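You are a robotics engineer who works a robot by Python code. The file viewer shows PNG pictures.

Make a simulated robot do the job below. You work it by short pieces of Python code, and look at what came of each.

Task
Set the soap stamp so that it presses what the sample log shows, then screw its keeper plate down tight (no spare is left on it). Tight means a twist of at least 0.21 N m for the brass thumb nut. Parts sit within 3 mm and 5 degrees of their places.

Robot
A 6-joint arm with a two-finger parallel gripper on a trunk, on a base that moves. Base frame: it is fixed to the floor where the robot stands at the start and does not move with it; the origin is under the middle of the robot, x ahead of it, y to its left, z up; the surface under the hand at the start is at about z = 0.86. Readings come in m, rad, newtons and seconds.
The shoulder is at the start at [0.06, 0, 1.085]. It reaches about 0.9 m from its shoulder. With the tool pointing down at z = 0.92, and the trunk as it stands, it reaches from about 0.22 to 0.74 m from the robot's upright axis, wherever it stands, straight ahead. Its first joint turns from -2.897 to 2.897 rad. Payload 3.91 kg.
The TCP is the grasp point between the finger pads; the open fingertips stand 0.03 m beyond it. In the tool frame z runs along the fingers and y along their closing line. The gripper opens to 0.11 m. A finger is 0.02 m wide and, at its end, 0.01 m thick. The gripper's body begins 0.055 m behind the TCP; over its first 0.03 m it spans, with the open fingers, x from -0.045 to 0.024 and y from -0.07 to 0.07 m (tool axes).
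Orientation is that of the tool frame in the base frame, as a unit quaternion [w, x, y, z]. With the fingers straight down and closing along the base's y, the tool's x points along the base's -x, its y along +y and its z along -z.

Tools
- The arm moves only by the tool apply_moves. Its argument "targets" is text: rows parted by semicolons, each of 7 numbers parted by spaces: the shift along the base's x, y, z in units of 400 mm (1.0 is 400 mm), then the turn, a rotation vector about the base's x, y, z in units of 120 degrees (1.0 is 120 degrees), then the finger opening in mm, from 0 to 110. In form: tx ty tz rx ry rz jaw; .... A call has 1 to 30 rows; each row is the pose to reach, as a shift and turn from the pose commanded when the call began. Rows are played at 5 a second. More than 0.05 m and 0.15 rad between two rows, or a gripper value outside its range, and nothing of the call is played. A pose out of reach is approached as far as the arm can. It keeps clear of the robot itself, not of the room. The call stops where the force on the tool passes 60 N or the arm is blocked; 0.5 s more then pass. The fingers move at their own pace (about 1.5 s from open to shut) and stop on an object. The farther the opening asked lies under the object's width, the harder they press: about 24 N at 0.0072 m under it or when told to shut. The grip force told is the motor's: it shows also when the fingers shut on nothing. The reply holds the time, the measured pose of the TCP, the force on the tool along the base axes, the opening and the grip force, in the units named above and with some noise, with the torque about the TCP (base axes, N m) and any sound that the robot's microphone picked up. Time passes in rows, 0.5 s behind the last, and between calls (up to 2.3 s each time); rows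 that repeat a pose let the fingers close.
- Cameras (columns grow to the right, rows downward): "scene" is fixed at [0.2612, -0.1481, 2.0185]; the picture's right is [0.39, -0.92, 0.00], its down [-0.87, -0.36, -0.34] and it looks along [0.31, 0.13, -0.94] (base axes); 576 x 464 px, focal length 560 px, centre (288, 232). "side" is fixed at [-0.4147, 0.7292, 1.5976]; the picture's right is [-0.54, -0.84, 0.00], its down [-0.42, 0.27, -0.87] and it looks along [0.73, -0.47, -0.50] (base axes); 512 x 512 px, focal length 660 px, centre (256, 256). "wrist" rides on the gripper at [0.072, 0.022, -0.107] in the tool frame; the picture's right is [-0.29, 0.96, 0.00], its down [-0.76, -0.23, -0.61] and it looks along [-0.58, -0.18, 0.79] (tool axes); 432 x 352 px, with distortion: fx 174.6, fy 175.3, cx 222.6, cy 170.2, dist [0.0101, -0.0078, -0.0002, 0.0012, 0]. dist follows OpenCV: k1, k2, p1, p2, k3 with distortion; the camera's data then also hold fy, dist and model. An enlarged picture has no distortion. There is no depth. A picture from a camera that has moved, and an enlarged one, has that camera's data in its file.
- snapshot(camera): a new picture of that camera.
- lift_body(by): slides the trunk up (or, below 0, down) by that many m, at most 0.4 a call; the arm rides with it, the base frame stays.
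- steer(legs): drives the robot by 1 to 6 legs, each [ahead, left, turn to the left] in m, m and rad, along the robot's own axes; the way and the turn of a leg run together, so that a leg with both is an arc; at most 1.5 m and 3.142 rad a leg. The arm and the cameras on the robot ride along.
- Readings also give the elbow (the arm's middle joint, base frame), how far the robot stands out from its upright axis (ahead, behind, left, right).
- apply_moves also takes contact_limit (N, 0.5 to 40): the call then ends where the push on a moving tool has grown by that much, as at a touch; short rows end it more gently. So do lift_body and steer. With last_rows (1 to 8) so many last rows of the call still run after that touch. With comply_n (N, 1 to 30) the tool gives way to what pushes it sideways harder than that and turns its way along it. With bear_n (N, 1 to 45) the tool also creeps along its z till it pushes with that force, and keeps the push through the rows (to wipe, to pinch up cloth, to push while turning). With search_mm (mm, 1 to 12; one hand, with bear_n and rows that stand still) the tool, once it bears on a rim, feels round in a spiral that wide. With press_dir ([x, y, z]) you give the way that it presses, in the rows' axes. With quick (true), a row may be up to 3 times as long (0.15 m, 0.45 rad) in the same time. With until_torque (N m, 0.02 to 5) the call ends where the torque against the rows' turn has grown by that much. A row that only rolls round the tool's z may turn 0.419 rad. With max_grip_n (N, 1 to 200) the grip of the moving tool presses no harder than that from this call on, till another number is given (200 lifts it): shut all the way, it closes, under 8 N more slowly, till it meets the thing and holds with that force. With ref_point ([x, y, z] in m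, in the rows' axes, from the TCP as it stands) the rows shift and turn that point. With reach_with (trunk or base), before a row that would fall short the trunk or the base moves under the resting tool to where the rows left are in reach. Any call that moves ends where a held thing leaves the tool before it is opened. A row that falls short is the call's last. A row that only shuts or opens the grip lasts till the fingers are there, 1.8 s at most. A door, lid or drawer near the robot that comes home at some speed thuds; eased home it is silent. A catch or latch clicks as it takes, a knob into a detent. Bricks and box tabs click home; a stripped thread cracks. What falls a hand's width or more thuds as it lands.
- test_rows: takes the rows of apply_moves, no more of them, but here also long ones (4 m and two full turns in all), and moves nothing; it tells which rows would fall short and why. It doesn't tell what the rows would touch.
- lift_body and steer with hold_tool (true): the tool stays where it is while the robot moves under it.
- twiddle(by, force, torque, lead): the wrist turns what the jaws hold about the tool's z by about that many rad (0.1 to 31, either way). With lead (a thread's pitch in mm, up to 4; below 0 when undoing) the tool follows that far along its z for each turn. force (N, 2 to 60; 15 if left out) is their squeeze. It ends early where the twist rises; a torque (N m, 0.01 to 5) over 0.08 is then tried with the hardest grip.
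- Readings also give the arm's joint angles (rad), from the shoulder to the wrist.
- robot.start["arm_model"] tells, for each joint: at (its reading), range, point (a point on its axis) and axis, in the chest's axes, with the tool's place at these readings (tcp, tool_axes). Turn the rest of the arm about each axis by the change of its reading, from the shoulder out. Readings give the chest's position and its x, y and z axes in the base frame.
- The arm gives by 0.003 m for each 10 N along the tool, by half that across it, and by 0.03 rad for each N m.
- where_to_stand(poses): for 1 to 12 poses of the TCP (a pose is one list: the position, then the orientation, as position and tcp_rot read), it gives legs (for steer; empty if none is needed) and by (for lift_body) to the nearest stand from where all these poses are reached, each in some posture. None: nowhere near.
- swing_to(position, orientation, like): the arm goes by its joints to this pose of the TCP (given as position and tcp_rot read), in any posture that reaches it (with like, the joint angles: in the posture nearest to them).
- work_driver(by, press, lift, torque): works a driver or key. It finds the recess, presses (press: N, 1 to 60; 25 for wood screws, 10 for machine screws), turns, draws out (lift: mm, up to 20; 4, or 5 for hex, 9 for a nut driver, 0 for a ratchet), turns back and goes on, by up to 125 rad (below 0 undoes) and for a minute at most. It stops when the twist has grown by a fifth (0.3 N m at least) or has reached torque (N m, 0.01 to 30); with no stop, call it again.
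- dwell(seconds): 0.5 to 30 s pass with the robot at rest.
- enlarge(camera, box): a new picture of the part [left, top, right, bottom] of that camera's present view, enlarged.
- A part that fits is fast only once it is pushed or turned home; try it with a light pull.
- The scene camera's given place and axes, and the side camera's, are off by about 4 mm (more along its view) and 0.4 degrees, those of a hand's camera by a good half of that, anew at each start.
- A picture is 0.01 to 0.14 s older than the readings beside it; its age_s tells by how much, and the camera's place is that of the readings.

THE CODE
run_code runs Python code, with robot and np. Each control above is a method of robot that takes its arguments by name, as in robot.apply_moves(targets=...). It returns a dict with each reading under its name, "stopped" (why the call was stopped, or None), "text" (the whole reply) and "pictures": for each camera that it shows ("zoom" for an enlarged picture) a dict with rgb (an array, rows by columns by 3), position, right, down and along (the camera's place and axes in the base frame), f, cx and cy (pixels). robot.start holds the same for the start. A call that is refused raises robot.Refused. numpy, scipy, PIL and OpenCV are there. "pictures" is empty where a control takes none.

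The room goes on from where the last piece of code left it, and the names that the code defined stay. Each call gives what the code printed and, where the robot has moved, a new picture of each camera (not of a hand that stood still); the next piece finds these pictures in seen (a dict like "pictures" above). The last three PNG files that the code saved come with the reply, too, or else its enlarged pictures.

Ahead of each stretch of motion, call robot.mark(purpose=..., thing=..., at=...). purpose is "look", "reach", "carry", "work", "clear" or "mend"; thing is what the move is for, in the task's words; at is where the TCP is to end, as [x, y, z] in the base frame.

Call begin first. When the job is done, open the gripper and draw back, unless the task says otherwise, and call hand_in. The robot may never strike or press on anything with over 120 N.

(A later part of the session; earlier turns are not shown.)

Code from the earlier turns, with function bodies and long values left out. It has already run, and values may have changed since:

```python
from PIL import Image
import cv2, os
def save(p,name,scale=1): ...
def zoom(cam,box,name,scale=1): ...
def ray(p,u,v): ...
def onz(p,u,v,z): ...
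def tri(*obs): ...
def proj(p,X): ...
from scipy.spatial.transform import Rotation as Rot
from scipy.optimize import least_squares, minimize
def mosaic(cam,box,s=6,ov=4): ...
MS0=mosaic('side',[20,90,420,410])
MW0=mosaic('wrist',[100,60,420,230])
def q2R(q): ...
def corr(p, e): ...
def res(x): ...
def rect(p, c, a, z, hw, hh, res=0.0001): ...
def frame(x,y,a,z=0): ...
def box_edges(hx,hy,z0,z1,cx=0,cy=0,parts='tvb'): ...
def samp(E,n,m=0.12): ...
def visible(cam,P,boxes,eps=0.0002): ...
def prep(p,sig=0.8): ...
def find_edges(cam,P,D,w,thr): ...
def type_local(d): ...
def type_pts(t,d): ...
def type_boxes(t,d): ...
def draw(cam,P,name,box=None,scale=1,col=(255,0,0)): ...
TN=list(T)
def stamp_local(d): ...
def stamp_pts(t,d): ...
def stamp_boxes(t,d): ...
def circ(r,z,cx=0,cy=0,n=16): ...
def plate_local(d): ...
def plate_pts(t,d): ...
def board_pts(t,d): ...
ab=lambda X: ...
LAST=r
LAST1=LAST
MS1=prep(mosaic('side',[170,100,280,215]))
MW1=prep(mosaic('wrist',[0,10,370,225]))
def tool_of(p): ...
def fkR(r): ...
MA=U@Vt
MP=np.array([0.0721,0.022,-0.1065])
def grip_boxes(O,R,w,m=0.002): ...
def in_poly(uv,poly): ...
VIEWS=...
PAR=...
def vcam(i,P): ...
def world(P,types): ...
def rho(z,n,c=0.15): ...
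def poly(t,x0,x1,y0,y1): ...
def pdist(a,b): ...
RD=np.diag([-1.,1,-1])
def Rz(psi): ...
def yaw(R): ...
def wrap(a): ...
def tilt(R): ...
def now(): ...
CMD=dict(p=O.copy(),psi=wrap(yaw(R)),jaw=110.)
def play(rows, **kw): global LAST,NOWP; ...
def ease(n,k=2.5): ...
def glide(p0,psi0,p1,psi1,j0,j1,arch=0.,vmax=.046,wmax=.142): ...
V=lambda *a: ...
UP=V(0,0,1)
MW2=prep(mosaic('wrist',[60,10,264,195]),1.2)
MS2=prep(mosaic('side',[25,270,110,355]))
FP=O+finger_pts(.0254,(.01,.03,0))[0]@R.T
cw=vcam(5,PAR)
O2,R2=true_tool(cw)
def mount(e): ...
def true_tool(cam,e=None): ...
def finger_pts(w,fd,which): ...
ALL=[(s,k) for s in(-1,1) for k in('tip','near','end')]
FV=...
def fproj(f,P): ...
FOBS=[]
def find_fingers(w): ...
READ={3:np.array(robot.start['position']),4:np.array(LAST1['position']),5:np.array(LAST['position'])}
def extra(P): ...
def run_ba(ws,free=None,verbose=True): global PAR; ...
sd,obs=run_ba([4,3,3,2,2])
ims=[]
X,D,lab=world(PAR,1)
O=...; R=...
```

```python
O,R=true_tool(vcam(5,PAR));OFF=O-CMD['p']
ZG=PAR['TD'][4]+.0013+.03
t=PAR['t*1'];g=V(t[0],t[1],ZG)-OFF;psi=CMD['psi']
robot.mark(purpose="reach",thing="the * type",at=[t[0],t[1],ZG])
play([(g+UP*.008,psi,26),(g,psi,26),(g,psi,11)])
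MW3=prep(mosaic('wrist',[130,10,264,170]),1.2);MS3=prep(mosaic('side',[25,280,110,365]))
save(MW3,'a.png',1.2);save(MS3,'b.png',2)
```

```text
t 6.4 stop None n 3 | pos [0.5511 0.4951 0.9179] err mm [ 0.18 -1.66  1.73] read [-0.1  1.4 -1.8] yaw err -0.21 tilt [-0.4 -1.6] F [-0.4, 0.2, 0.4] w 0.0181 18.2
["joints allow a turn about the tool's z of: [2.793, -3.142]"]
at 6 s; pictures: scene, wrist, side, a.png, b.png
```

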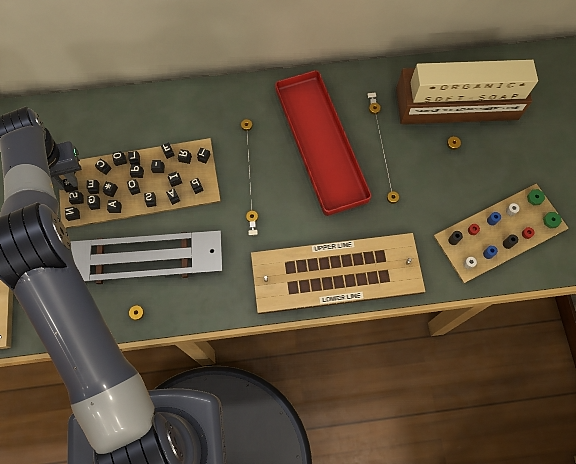

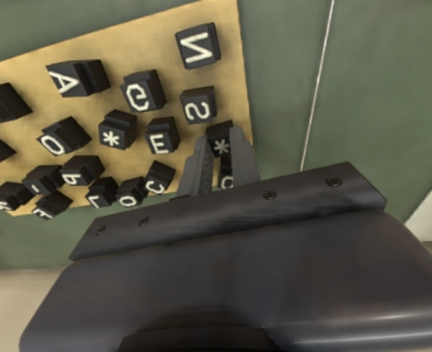

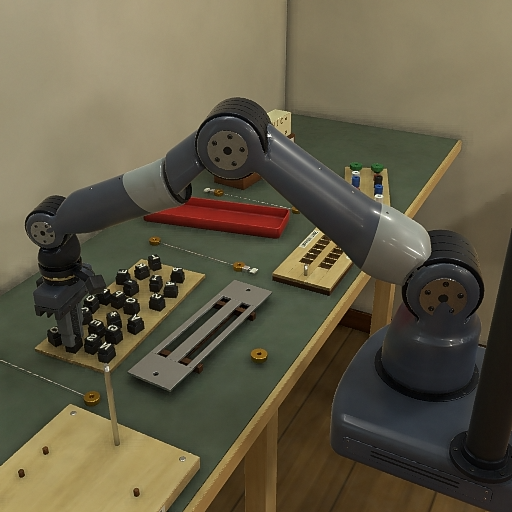

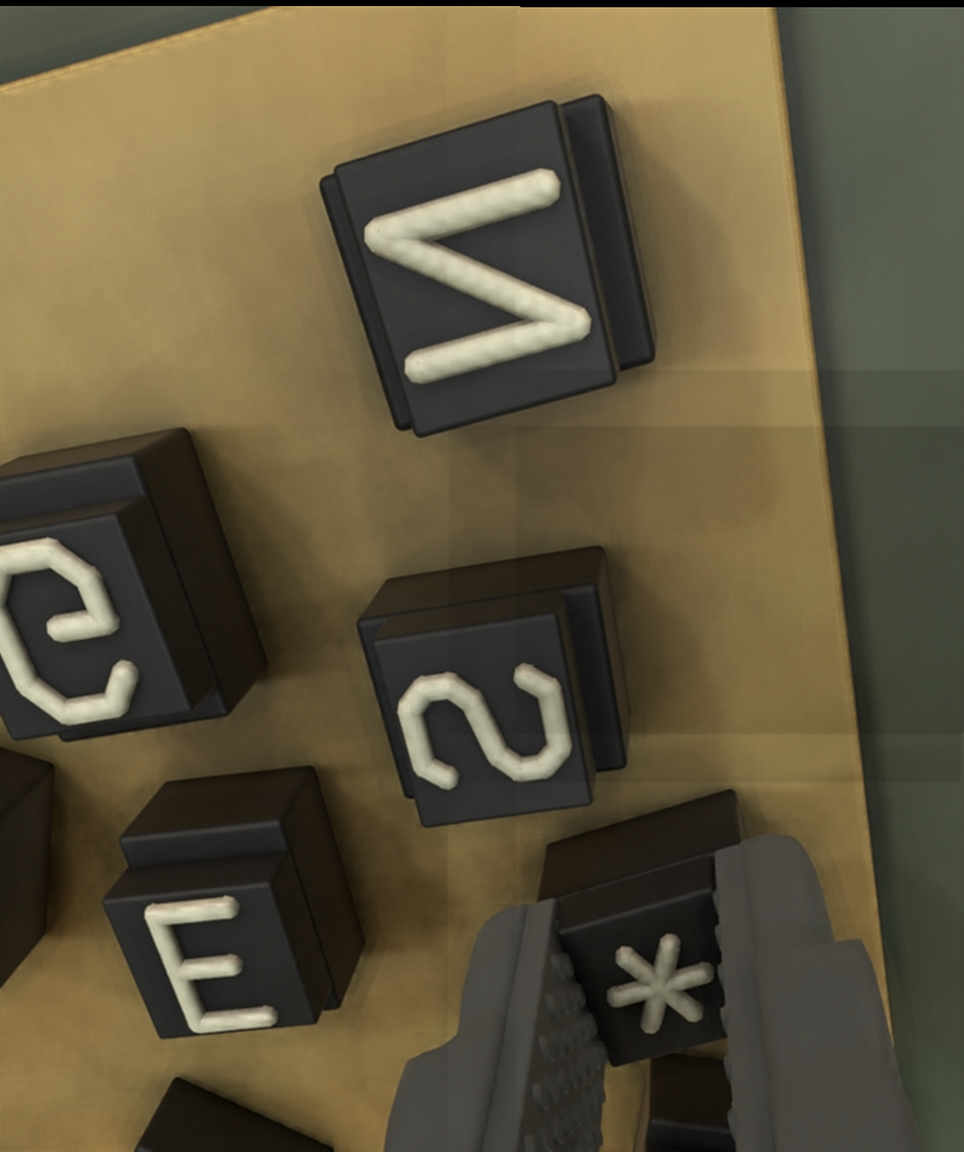

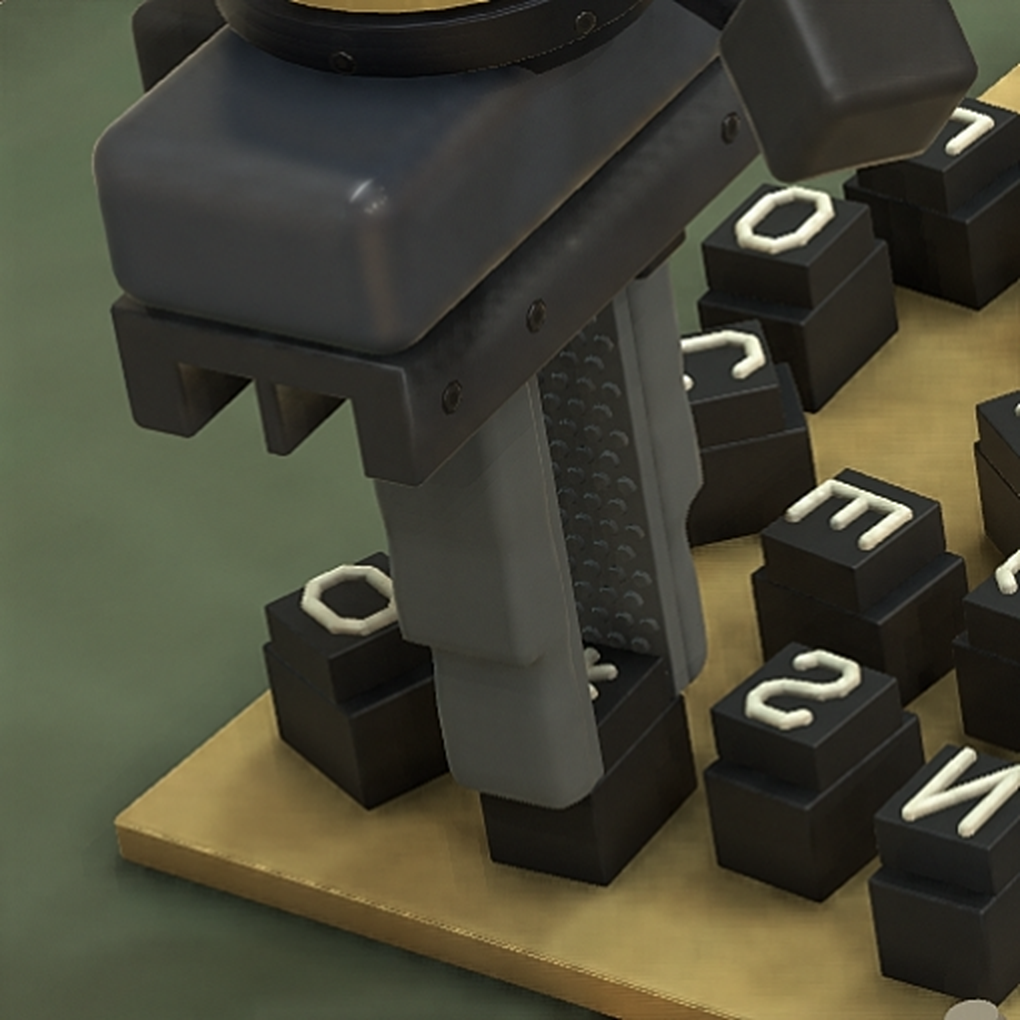

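```python
ONB={n:PAR['t'+n].copy() for n in TN};PLACED={}
TDm=PAR['TD'];SDm=PAR['SD'];ZFL=SDm[2]-.0062;DZ=ZFL-TDm[3]
def sock(row,i):  # row +1 upper, -1 lower; i counts in reading order, from the right
    O,A=frame(*PAR['ST']);X=O+A@V((4-i)*.024,row*.022,0);return V(X[0],X[1],PAR['ST'][2])
def find_edges_s(cam,P,D,pol,w,thr):
    # pol: +1 the left side of D (seen from above) is brighter, -1 darker, 0 any
    uv=proj(cam,P);t=proj(cam,P+D*0.01)-uv;t/=np.linalg.norm(t,axis=1)[:,None]+1e-12;n=np.stack([-t[:,1],t[:,0]],1)
    sg=np.sign(((proj(cam,P+np.cross(UP,D)*.01)-uv)*n).sum(1))*pol
    s=np.arange(-w-2,w+2.01,0.5);prof=0
    for k in (-3,0,3):
        Q=(uv[:,None]+s[None,:,None]*n[:,None]+k*t[:,None]).astype(np.float32)
        prof=prof+cv2.remap(cam['g'],Q[...,0],Q[...,1],cv2.INTER_LINEAR)/3
    d=prof[:,2:]-prof[:,:-2];g=np.where((pol==0)[:,None],np.linalg.norm(d,axis=2),d.sum(2)/1.73*sg[:,None]);s=s[1:-1]
    i=np.argmax(g[:,1:-1],1)+1;k=np.arange(len(P))
    a,b,c=g[k,i-1],g[k,i],g[k,i+1];off=s[i]+0.25*(a-c)/np.minimum(a-2*b+c,-1e-6)
    H,W=cam['rgb'].shape[:2]
    ok=(b>thr)&(b>=a)&(b>=c)&(uv[:,0]>w+14)&(uv[:,1]>w+14)&(uv[:,0]<W-w-14)&(uv[:,1]<H-w-14)
    q=uv+n*off[:,None]
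    lum=np.max([cv2.remap(cam['g'][...,2],(q[:,:1]+k*n[:,:1]).astype(np.float32),(q[:,1:]+k*n[:,1:]).astype(np.float32),cv2.INTER_LINEAR)[:,0] for k in(-4,4)],0)
    return q,n,ok,lum
def scene_model(where):
    Ps=[];boxes=[]
    if where=='board':
        for n,t in ONB.items():
            P,D=type_pts(t,TDm);Ps.append((P,D,np.zeros(len(P)),np.ones(len(P))));boxes+=type_boxes(t,TDm)
        P,D=samp(box_edges(PAR['BD'][0]/2,PAR['BD'][1]/2,0,PAR['BD'][2],parts='t'),60,.02);O,A=frame(*PAR['BT']);Ps.append((O+P@A.T,D@A.T,np.ones(len(P)),np.zeros(len(P))))
    else:
        O,A=frame(*PAR['ST']);E=[]
        for s in(-1,1):
            for i in range(9):
                if (s,i) not in PLACED:E+=box_edges(SDm[3]/2,SDm[4]/2,0,SDm[2],(4-i)*.024,s*.022,parts='t')
        if E:P,D=samp(E,8,.15);Ps.append((O+P@A.T,D@A.T,-np.ones(len(P)),np.zeros(len(P))))
        P,D=samp(box_edges(SDm[0]/2,SDm[1]/2,0,SDm[2],parts='t'),80,.02);Ps.append((O+P@A.T,D@A.T,np.ones(len(P)),np.zeros(len(P))))
        for E in LABELS:
            P,D=samp(E,14,.08);Ps.append((O+P@A.T,D@A.T,np.ones(len(P)),np.zeros(len(P))))
        d=TDm+V(.004,.004,.004,DZ,DZ+.001,DZ+.003)
        for k in PLACED:boxes+=type_boxes(sock(*k),d)
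        for s in(-1,1):boxes.append((O,A,(s*.15-.006,-.006,.87),(s*.15+.006,.006,.905)))
    return [np.concatenate([p[i] for p in Ps]) for i in range(4)],boxes
LABELS=[]
def cam_at(p,O,R):
    mp,ma=mount(PAR['EW']);A=R@ma;q=dict(p);q['position']=O+R@mp;q['right'],q['down'],q['along']=A.T;return q
def locate(p,where,O0,R0,w,held=False,ws=(14,8,5,3,3),name=None,extra_boxes=None):
    (P,D,pol,ist),boxes=scene_model(where);x=np.zeros(6)
    pose=lambda x:(O0+x[:3],Rot.from_rotvec(x[3:]).as_matrix()@R0)
    for wpx in ws:
        O,R=pose(x);cam=cam_at(p,O,R);bx=boxes+grip_boxes(O,R,w,.002)+(extra_boxes(O,R) if extra_boxes else [])
        if held:bx=bx+[(O,R,(-.013,-.015,.018),(.013,.015,.051))]
        idx=np.where(((P-cam['position'])@cam['along']>.03))[0];uv=proj(cam,P[idx]);H,W=p['rgb'].shape[:2]
        idx=idx[(uv[:,0]>0)&(uv[:,1]>0)&(uv[:,0]<W)&(uv[:,1]<H)];idx=idx[visible(cam,P[idx],bx)]
        q,nn,ok,lum=find_edges_s(cam,P[idx],D[idx],pol[idx],wpx,6);ok&=~((ist[idx]>0)&(lum>135));i=idx[ok];q=q[ok];nn=nn[ok]
        f=lambda x:np.r_[((proj(cam_at(p,*pose(x)),P[i])-q)*nn).sum(1)/3,x/V(.002,.002,.002,.004,.004,.004)]
        s=least_squares(f,x,x_scale=1e-3,loss=lambda z:rho(z,len(i),.05));x=s.x
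    sd=np.sqrt(np.diag(np.linalg.inv(s.jac.T@s.jac)));O,R=pose(x)
    print(' locate: pts %d/%d med %.2f px'%(len(i),len(idx),np.median(np.abs(s.fun[:-6]))*3),'O',O,'O-cmd',np.round((O-CMD['p'])*1000,2),'yaw-cmd %.2f'%np.degrees(wrap(yaw(R)-CMD['psi'])),'tilt',np.round(tilt(R)*1000,1),'sd',np.round(sd*1000,2))
    return O,R,P[i]
def held_pose(h):
    # h: shift in tool x,y,z of the head's middle, then turns; gives type frame in tool frame (origin at bottom centre)
    A=Rot.from_rotvec(h[3:]).as_matrix()@RD;hz=(TDm[4]+TDm[5])/2-TDm[3]
    return V(0,0,.0313-(TDm[5]-TDm[4])/2)+h[:3]-A@V(0,0,hz),A
def fit_held(p,w,h0=None,ws=(12,7,4,3),occl=None):
    d=TDm-V(0,0,0,TDm[3],TDm[3],TDm[3]);wb,hb,hh,z0,z1,z2=d
    E=[[(-wb/2,-hb/2,0),(-wb/2,hb/2,0)],[(-wb/2,-hh/2,z2),(-wb/2,hh/2,z2)],[(wb/2,-hh/2,z2),(wb/2,hh/2,z2)],[(-wb/2,-hb/2,0),(-wb/2,-hb/2,z1)],[(-wb/2,hb/2,0),(-wb/2,hb/2,z1)]]
    P,D=samp(E,14,.1);grp=np.repeat(np.arange(5),14);cam=cam_at(p,np.zeros(3),np.eye(3));h=np.zeros(6) if h0 is None else h0.copy();hp=h.copy()
    for wpx in ws:
        o,A=held_pose(h);X=o+P@A.T;vis=visible(cam,X,grip_boxes(np.zeros(3),np.eye(3),w,.0004))
        q,nn,ok,lum=find_edges_s(cam,X,D@A.T,np.zeros(len(X)),wpx,1.5);ok&=vis&((lum<135)|(grp==0)|(grp>2))
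        def f(h):
            o,A=held_pose(h);return np.r_[((proj(cam,o+P@A.T)-q)*nn).sum(1)[ok]/2,(h-hp)/V(.001,.0003,.0004,.005,.01,.005)]
        s=least_squares(f,h,x_scale=1e-3,loss=lambda z:rho(z,ok.sum(),.05));h=s.x
    o,A=held_pose(h);e=((proj(cam,o+P@A.T)-q)*nn).sum(1)
    print(' held: h',np.round(h*1000,2),'bottom',np.round(o*1000,2),[(int((ok&(grp==g)).sum()),round(float(np.median(e[ok&(grp==g)])),1) if (ok&(grp==g)).any() else None) for g in range(5)])
    return h,(o+P@A.T)[vis]
del ONB['*1']
O,R,Pv=locate(MW3,'board',CMD['p']+OFF,Rz(CMD['psi']),.018,held=True)
print('expected in tool',R.T@(V(*PAR['t*1'][:2],TDm[3])-O)*1000)
H,Ph=fit_held(MW3,.0181)
draw(cam_at(MW3,O,R),np.vstack([Pv,O+Ph@R.T]),'a.png',box=[0,0,804,960],scale=1.3);
```

```text
locate: pts 405/527 med 0.63 px O [0.5511 0.4958 0.9169] O-cmd [ 0.19 -0.94  0.74] yaw-cmd -0.17 tilt [-1.7 -5.1] sd [0.1  0.11 0.18 2.8  2.32 1.01]
expected in tool [-0.5483  0.0976 48.6706]
 held: h [-0.69  0.25  0.13 -0.88 -0.58 -1.6 ] bottom [-0.7   0.26 48.62] [(14, 0.1), (14, 0.1), (9, 0.2), (14, 0.4), (14, -0.4)]
at 6 s; pictures: a.png
```

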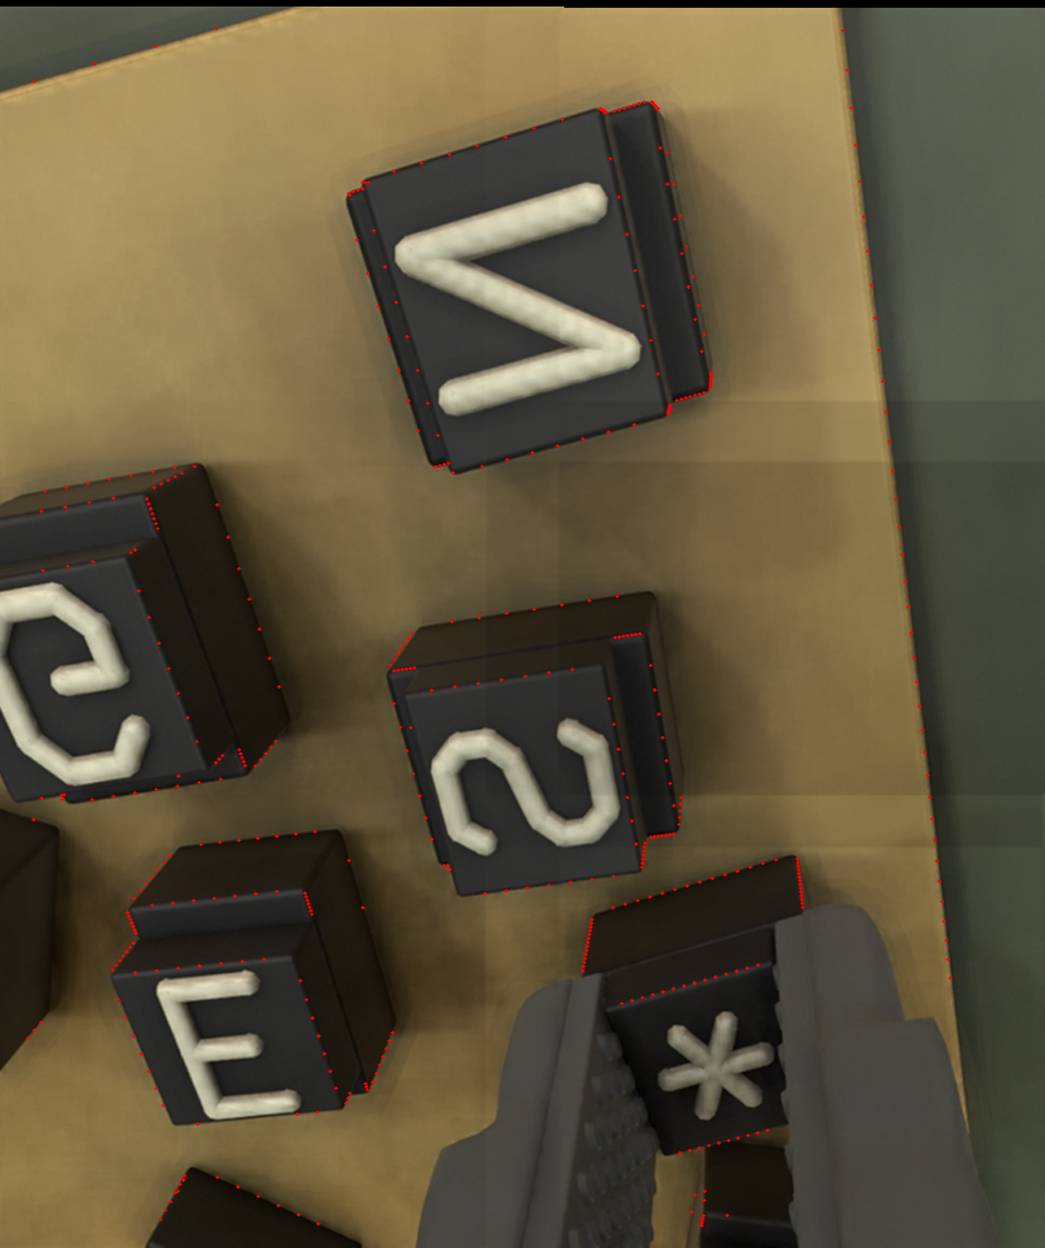

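```python
def carry_rows(p1,psi1,jaw,up=.042,down=.03,arch=.015):
    p0,psi0=CMD['p'],CMD['psi']
    rows=[(p0+UP*.014,psi0,CMD['jaw']),(p0+UP*up,psi0,CMD['jaw'])]
    rows+=glide(p0+UP*up,psi0,p1+UP*down,psi1,jaw,jaw,arch=arch)
    return rows+[(p1+UP*down*.35,psi1,jaw),(p1,psi1,jaw)]
def hover_for(k,psi,H,gap=.003):
    s=sock(*k);o,A=held_pose(H);return V(s[0],s[1],SDm[2]+gap)-Rz(psi)@o
psi=PAR['ST'][2]-np.pi/2;K=(1,0)
OFF=V(.0004,-.0005,.0006)
p1=hover_for(K,psi,H)
robot.mark(purpose="carry",thing="the * type",at=list(p1-UP*.009))
play(carry_rows(p1-OFF,psi,11))
MW4=prep(mosaic('wrist',[130,10,330,175]),1.2);MS4=prep(mosaic('side',[300,170,385,255]))
O,R,Pv=locate(MW4,'stamp',CMD['p']+OFF,Rz(CMD['psi']),.018,held=True)
H2,Ph=fit_held(MW4,.0181,H,ws=(5,3))
draw(cam_at(MW4,O,R),np.vstack([Pv,O+Ph@R.T]),'a.png',box=[0,0,1200,990],scale=1.3);save(MS4,'b.png',2)
def seat_err(O,R,H,k):
    o,A=held_pose(H);s=sock(*k);So,SA=frame(*s,SDm[2]);e=SA.T@(O+R@o-So);Aw=SA.T@R@A
    da=np.arctan2(Aw[1,0],Aw[0,0]);da=(da+np.pi/2)%np.pi-np.pi/2
    print(' type in socket axes mm',np.round(e*1000,2),'turn %.2f deg'%np.degrees(da),'lean',np.round(Aw[:2,2]*1000,1));return SA@e,da
seat_err(O,R,H,K);seat_err(O,R,H2,K)
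```

```text
t 11.7 stop None n 21 | pos [ 0.662  -0.1928  0.9314] err mm [ 0.19 -0.91  1.76] read [ 0.4  0.5 -0.1] yaw err -0.02 tilt [-3.1  0.6] F [-1.3, -0.6, 0.8] w 0.0181 17.9
["joints allow a turn about the tool's z of: [2.269, -3.491]"]
 locate: pts 266/273 med 0.29 px O [ 0.6629 -0.1924  0.9314] O-cmd [ 1.07 -0.58  1.75] yaw-cmd -0.05 tilt [-1.4  0.6] sd [0.19 0.17 0.21 2.79 3.32 1.05]
 held: h [-0.88  0.31  0.1  -1.82 15.76 -0.65] bottom [-0.53  0.35 48.59] [(14, 0.1), (14, -2.0), (10, 1.4), (14, -0.4), (11, 3.0)]
 type in socket axes mm [0.45 0.47 4.15] turn 0.04 deg lean [-1.4  0.4]
 type in socket axes mm [0.28 0.56 4.18] turn -0.01 deg lean [14.9 -0.6]
at 12 s; pictures: scene, wrist, side, a.png, b.png
```

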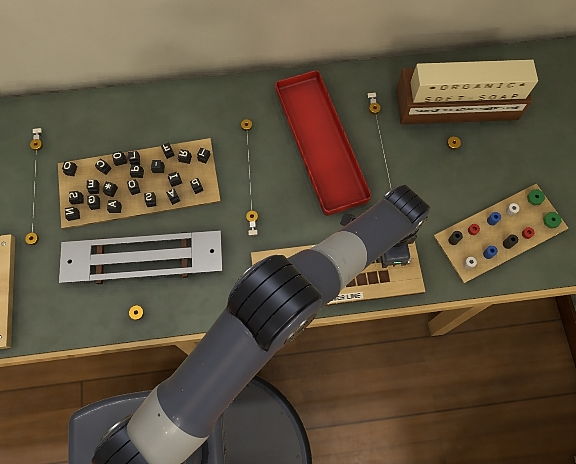

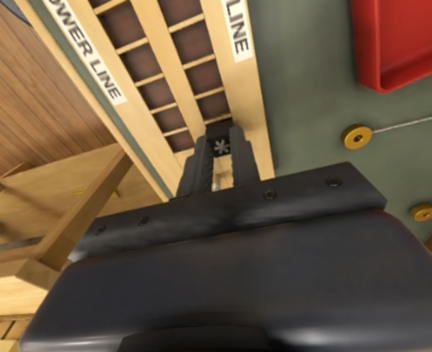

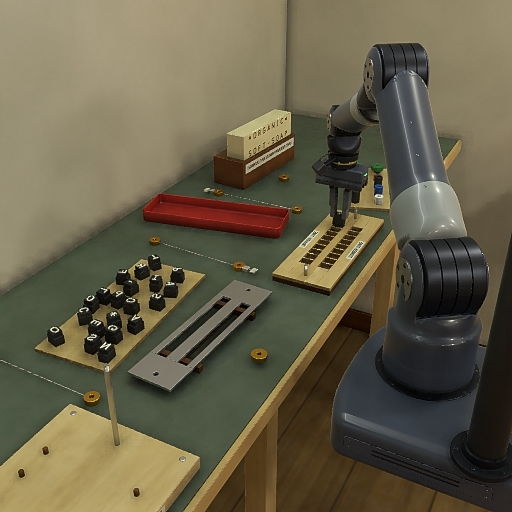

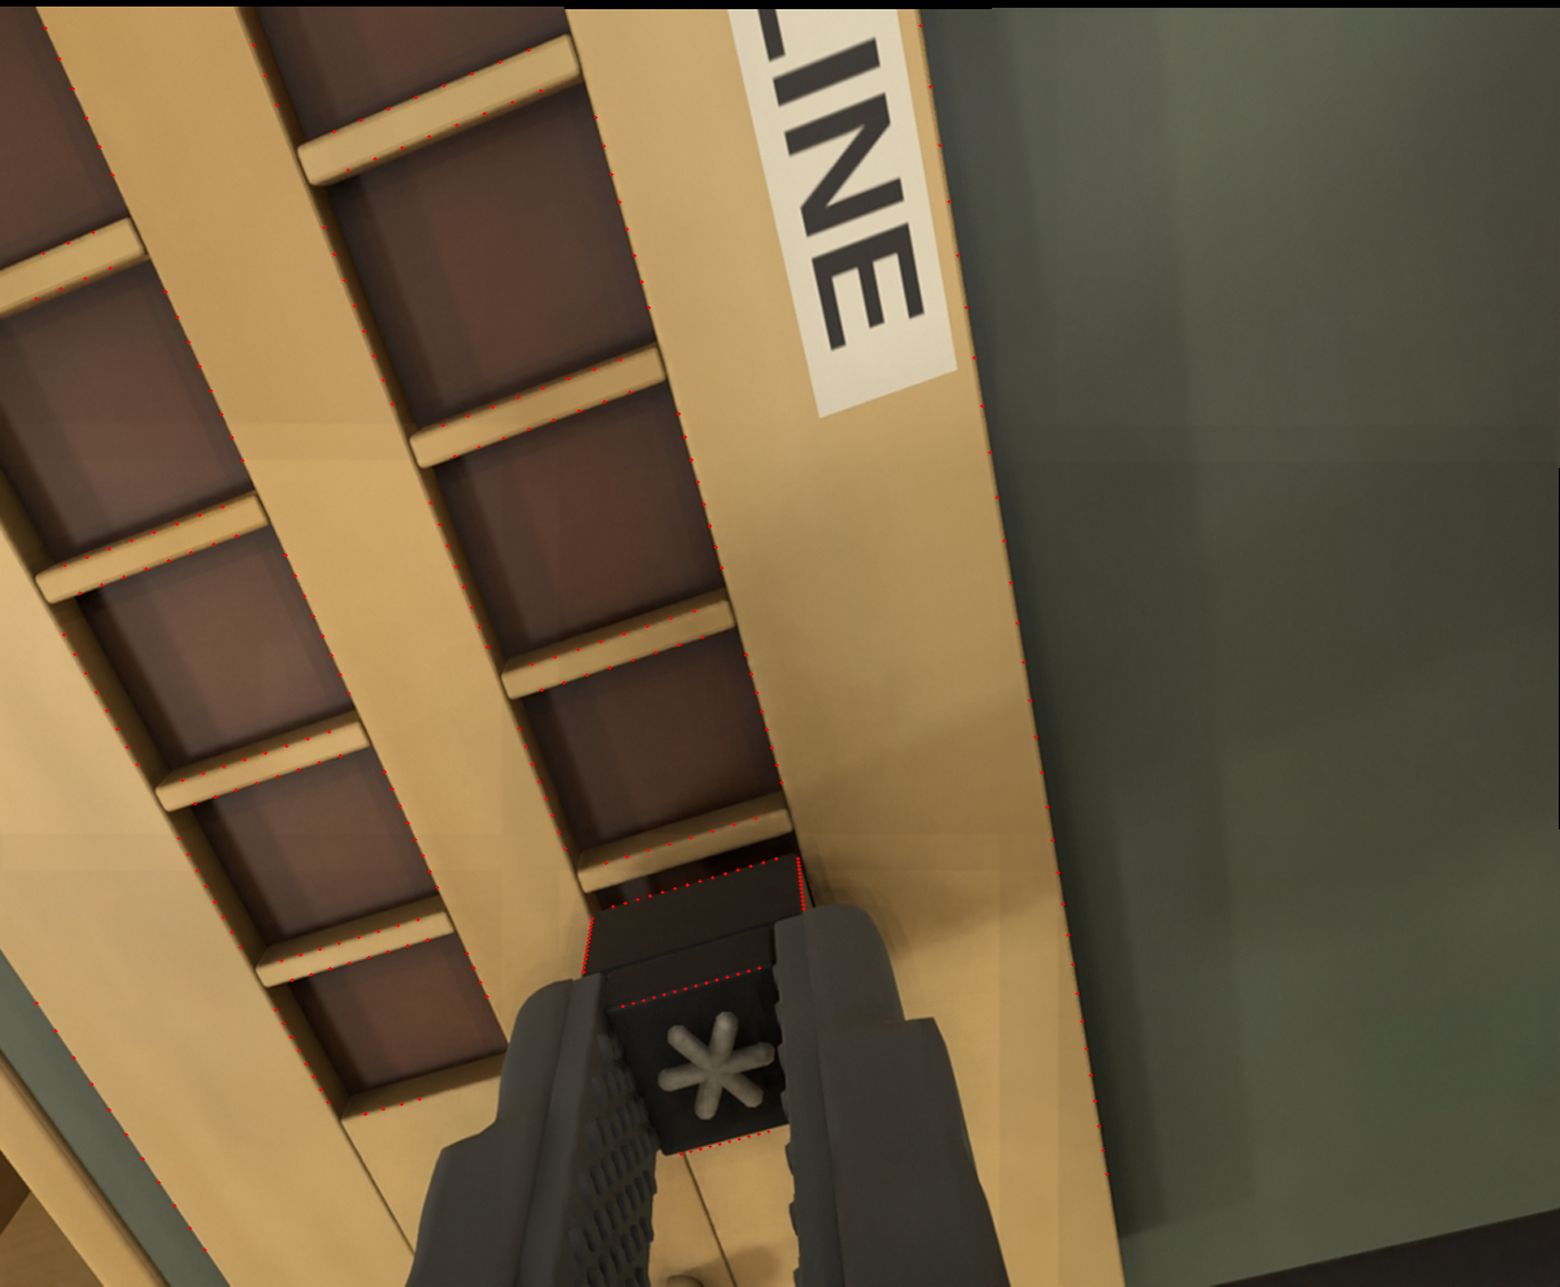

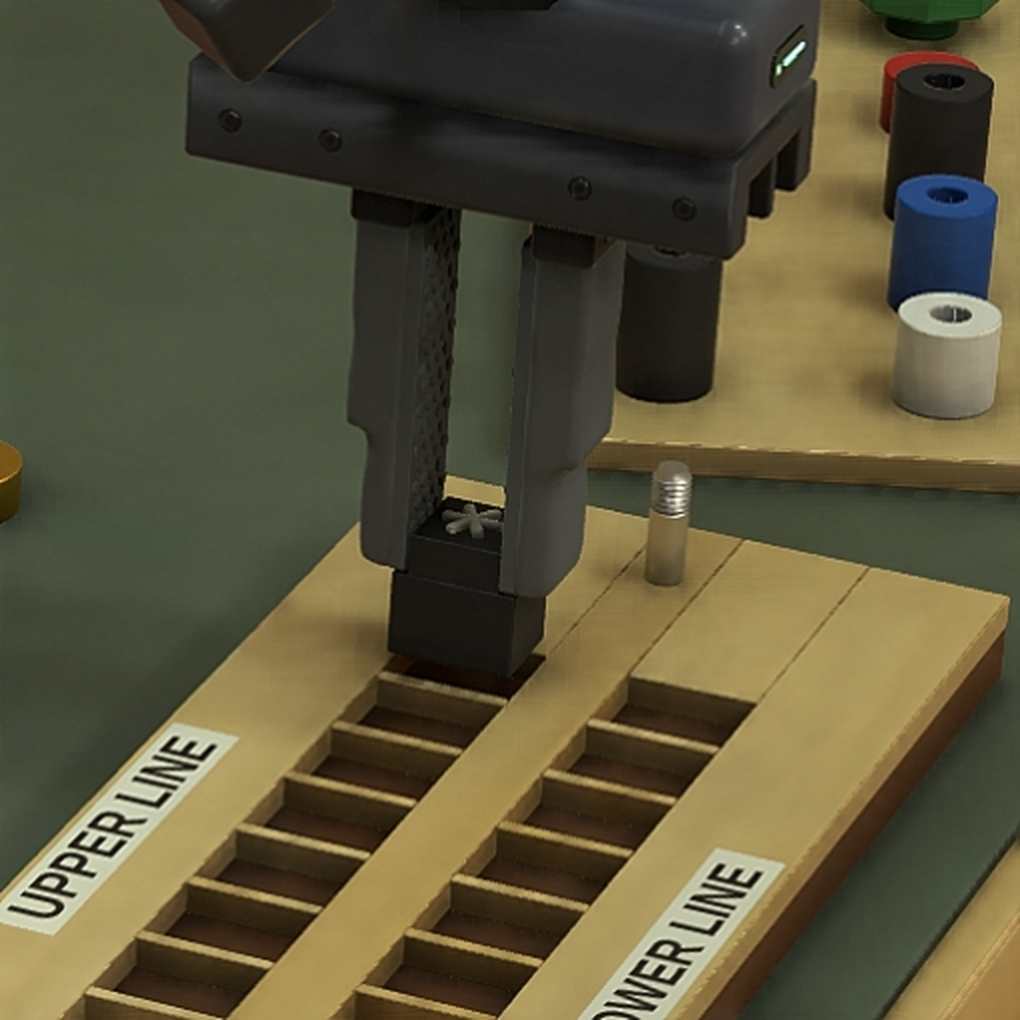

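```python
def insert_rows(e,da,depth=.0063,step=.002):
    p0=CMD['p'].copy();psi=CMD['psi']-da;p=p0-V(e[0],e[1],0);tot=e[2]+depth
    n=int(np.ceil(tot/step));zs=np.linspace(0,tot,n+1)[1:]
    return [(p-UP*z,psi,CMD['jaw']) for z in zs]
e,da=seat_err(O,R,H,K)
robot.mark(purpose="carry",thing="the * type",at=list(O-e-UP*.0063))
r=play(insert_rows(e,da),contact_limit=4);print(r['text'])
MW5=prep(mosaic('wrist',[130,10,330,175]),1.2);MS5=prep(mosaic('side',[300,170,385,255]))
O,R,Pv=locate(MW5,'stamp',CMD['p']+V(.001,-.0006,.0017),Rz(CMD['psi']),.018,held=True)
seat_err(O,R,H,K)
draw(cam_at(MW5,O,R),Pv,'a.png',box=[200,400,900,990],scale=1.6);save(MS5,'b.png',2)
```

```text
type in socket axes mm [0.45 0.47 4.15] turn 0.04 deg lean [-1.4  0.4]
t 13.3 stop None n 6 | pos [ 0.6617 -0.1922  0.9219] err mm [ 0.56 -0.52  2.67] read [ 0.8 -0.1 -0.9] yaw err -0.08 tilt [-2.5 -0.1] F [0.0, 0.5, 1.2] w 0.0181 17.9
["joints allow a turn about the tool's z of: [2.269, -3.491]"]
time_s: 13.3
position: [0.6625, -0.1923, 0.921]
tcp_rot: [0.0, 0.5, 0.866, -0.002]
wrist_force: [0.0, 0.5, 1.2]
ft_torque: [0.0, 0.02, 0.01]
gripper_width: 0.0181
finger_force: 17.9
joint angles: [0.948, 0.997, 0.0, 1.052, -0.003, 1.091, 0.62]
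elbow: [0.4008, -0.0743, 1.307]
joints allow a turn about the tool's z of: [2.269, -3.491]
trunk travel left (down, up): [-0.525, 0.065]
robot x, y, heading: [0.0854, 0.0187, 0.513]
stands out: [0.451, 0.296, 0.296, 0.523]
chest position: [0.09, 0.0174, 1.0843]
chest axes: [[0.8685, 0.4957, -0.0005], [-0.4957, 0.8685, 0.0006], [0.0008, -0.0003, 1.0]]
 locate: pts 247/253 med 0.35 px O [ 0.6627 -0.1921  0.921 ] O-cmd [ 1.53 -0.35  1.75] yaw-cmd -0.00 tilt [-1.3  0.9] sd [0.16 0.14 0.21 2.84 3.36 1.12]
 type in socket axes mm [ 0.02  0.51 -6.3 ] turn 0.05 deg lean [-1.2  0.5]
at 13 s; pictures: scene, wrist, side, a.png, b.png
```

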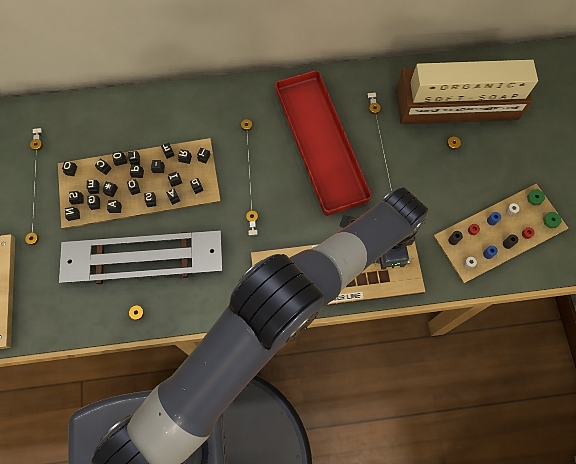

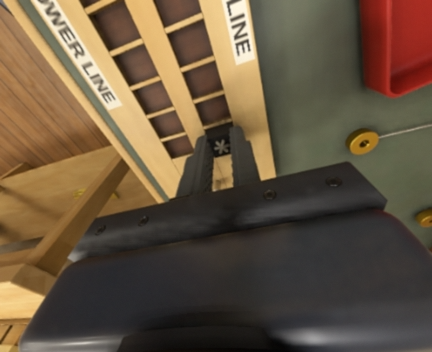

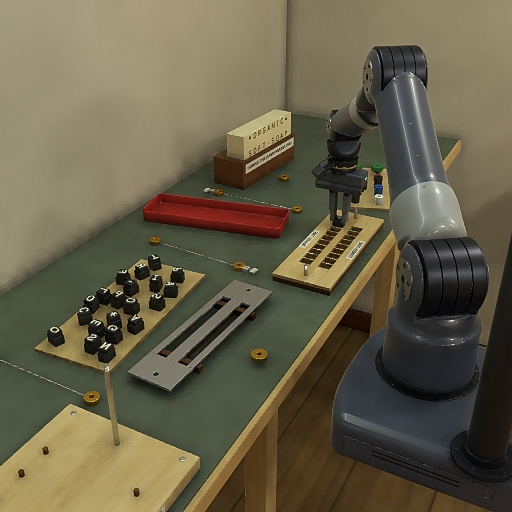

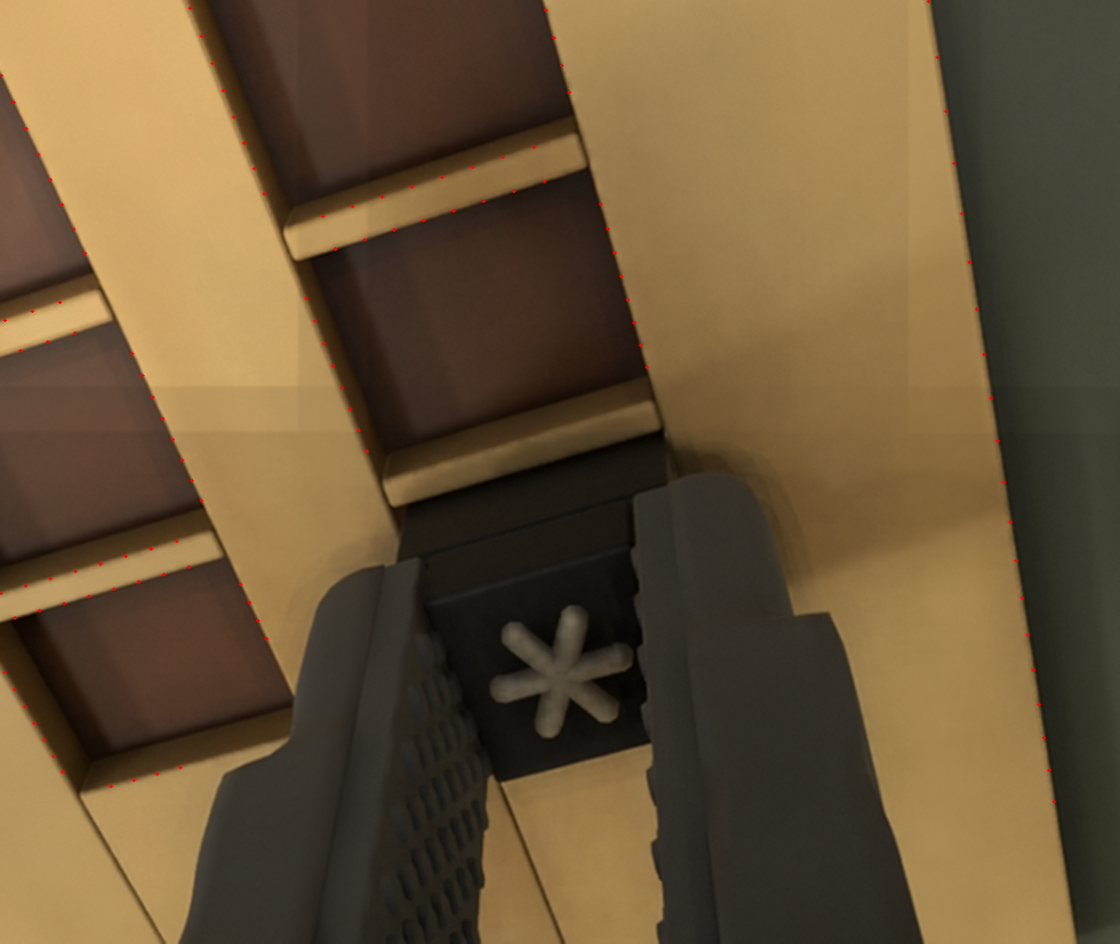

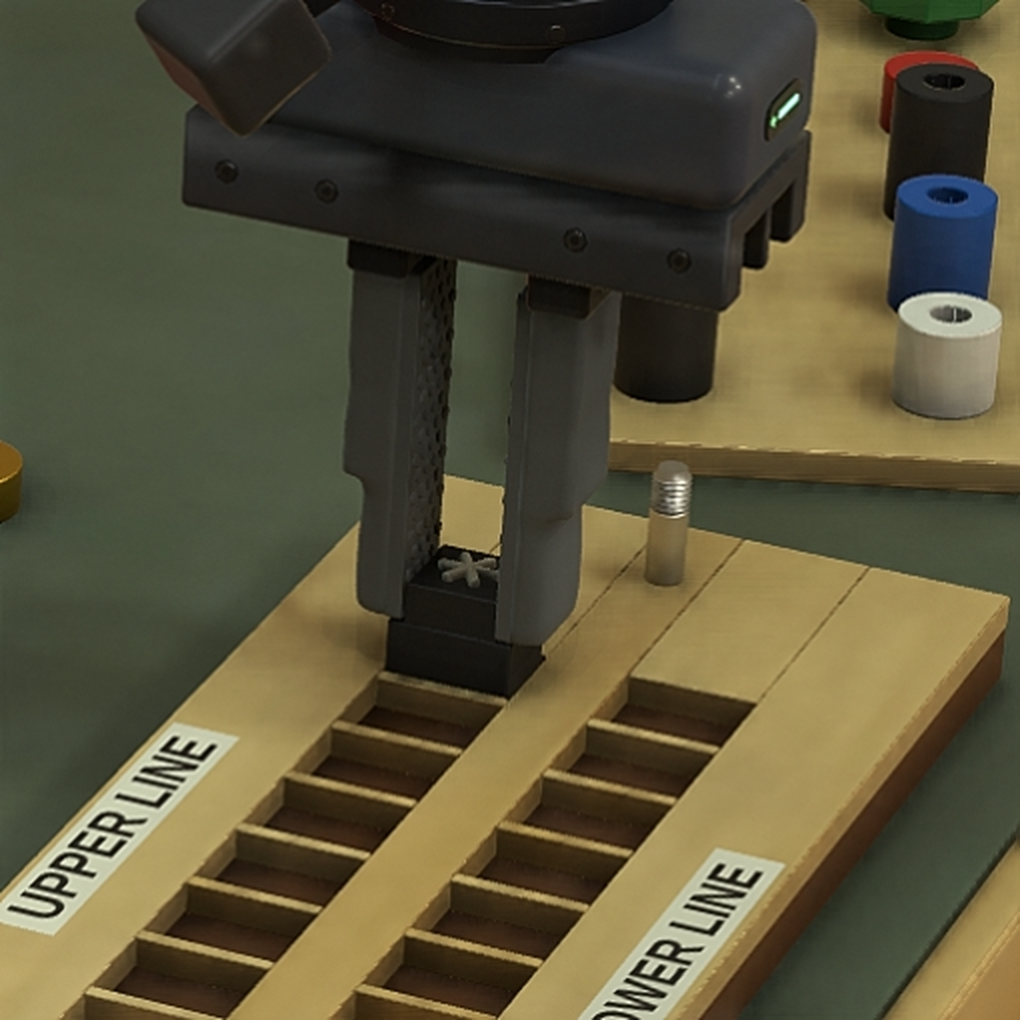

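```python
OFFB=V(.0005,-.0007,.0007);OFFS=V(.0013,-.0005,.0017)
def go_next(n,psi_deg,K_done,name_done,jaw=26,side=0.):
    global CUR
    PLACED[K_done]=name_done;t=ONB[n];psi=t[2]-np.pi/2;psi+=np.round((np.radians(psi_deg)-psi)/np.pi)*np.pi
    p0,psi0=CMD['p'].copy(),CMD['psi'];hov=V(t[0],t[1],.937)-OFFB+side*Rz(psi)[:,1]
    rows=[(p0,psi0,26),(p0+UP*.012,psi0,26),(p0+UP*.032,psi0,26)]+glide(p0+UP*.032,psi0,hov+UP*.014,psi,jaw,jaw,arch=.018)+[(hov,psi,jaw)]
    robot.mark(purpose="reach",thing="the %s type"%n[0],at=[t[0],t[1],ZG])
    play(rows);CUR=n;return look_type(n)
def look_type(n,name='a.png'):
    global MB,OB,RB
    MB=prep(mosaic('wrist',[92,10,364,175]),1.2)
    OB,RB,Pv=locate(MB,'board',CMD['p']+OFFB,Rz(CMD['psi']),LAST['gripper_width'])
    t=ONB[n];print(' type top in tool axes mm',np.round(RB.T@(V(t[0],t[1],TDm[5])-OB)*1000,2))
    draw(cam_at(MB,OB,RB),Pv,name,box=[0,0,1632,990],scale=.7)
go_next('O1',-77,K,'*1')
```

```text
t 18.9 stop None n 22 | pos [0.5871 0.5154 0.9371] err mm [ 0.08 -2.44  0.78] read [ 0.4  1.1 -0.4] yaw err 0.11 tilt [0.3 0.9] F [0.0, 0.0, 0.9] w 0.0261 0.0
["joints allow a turn about the tool's z of: [0.698, -5.061]"]
 locate: pts 204/263 med 0.70 px O [0.5862 0.5167 0.9365] O-cmd [-0.85 -1.14  0.22] yaw-cmd -0.09 tilt [-2.6  1.5] sd [0.24 0.31 0.51 3.5  3.52 1.54]
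 type top in tool axes mm [ 0.23  1.5  41.96]
at 19 s; pictures: scene, wrist, side, a.png
```

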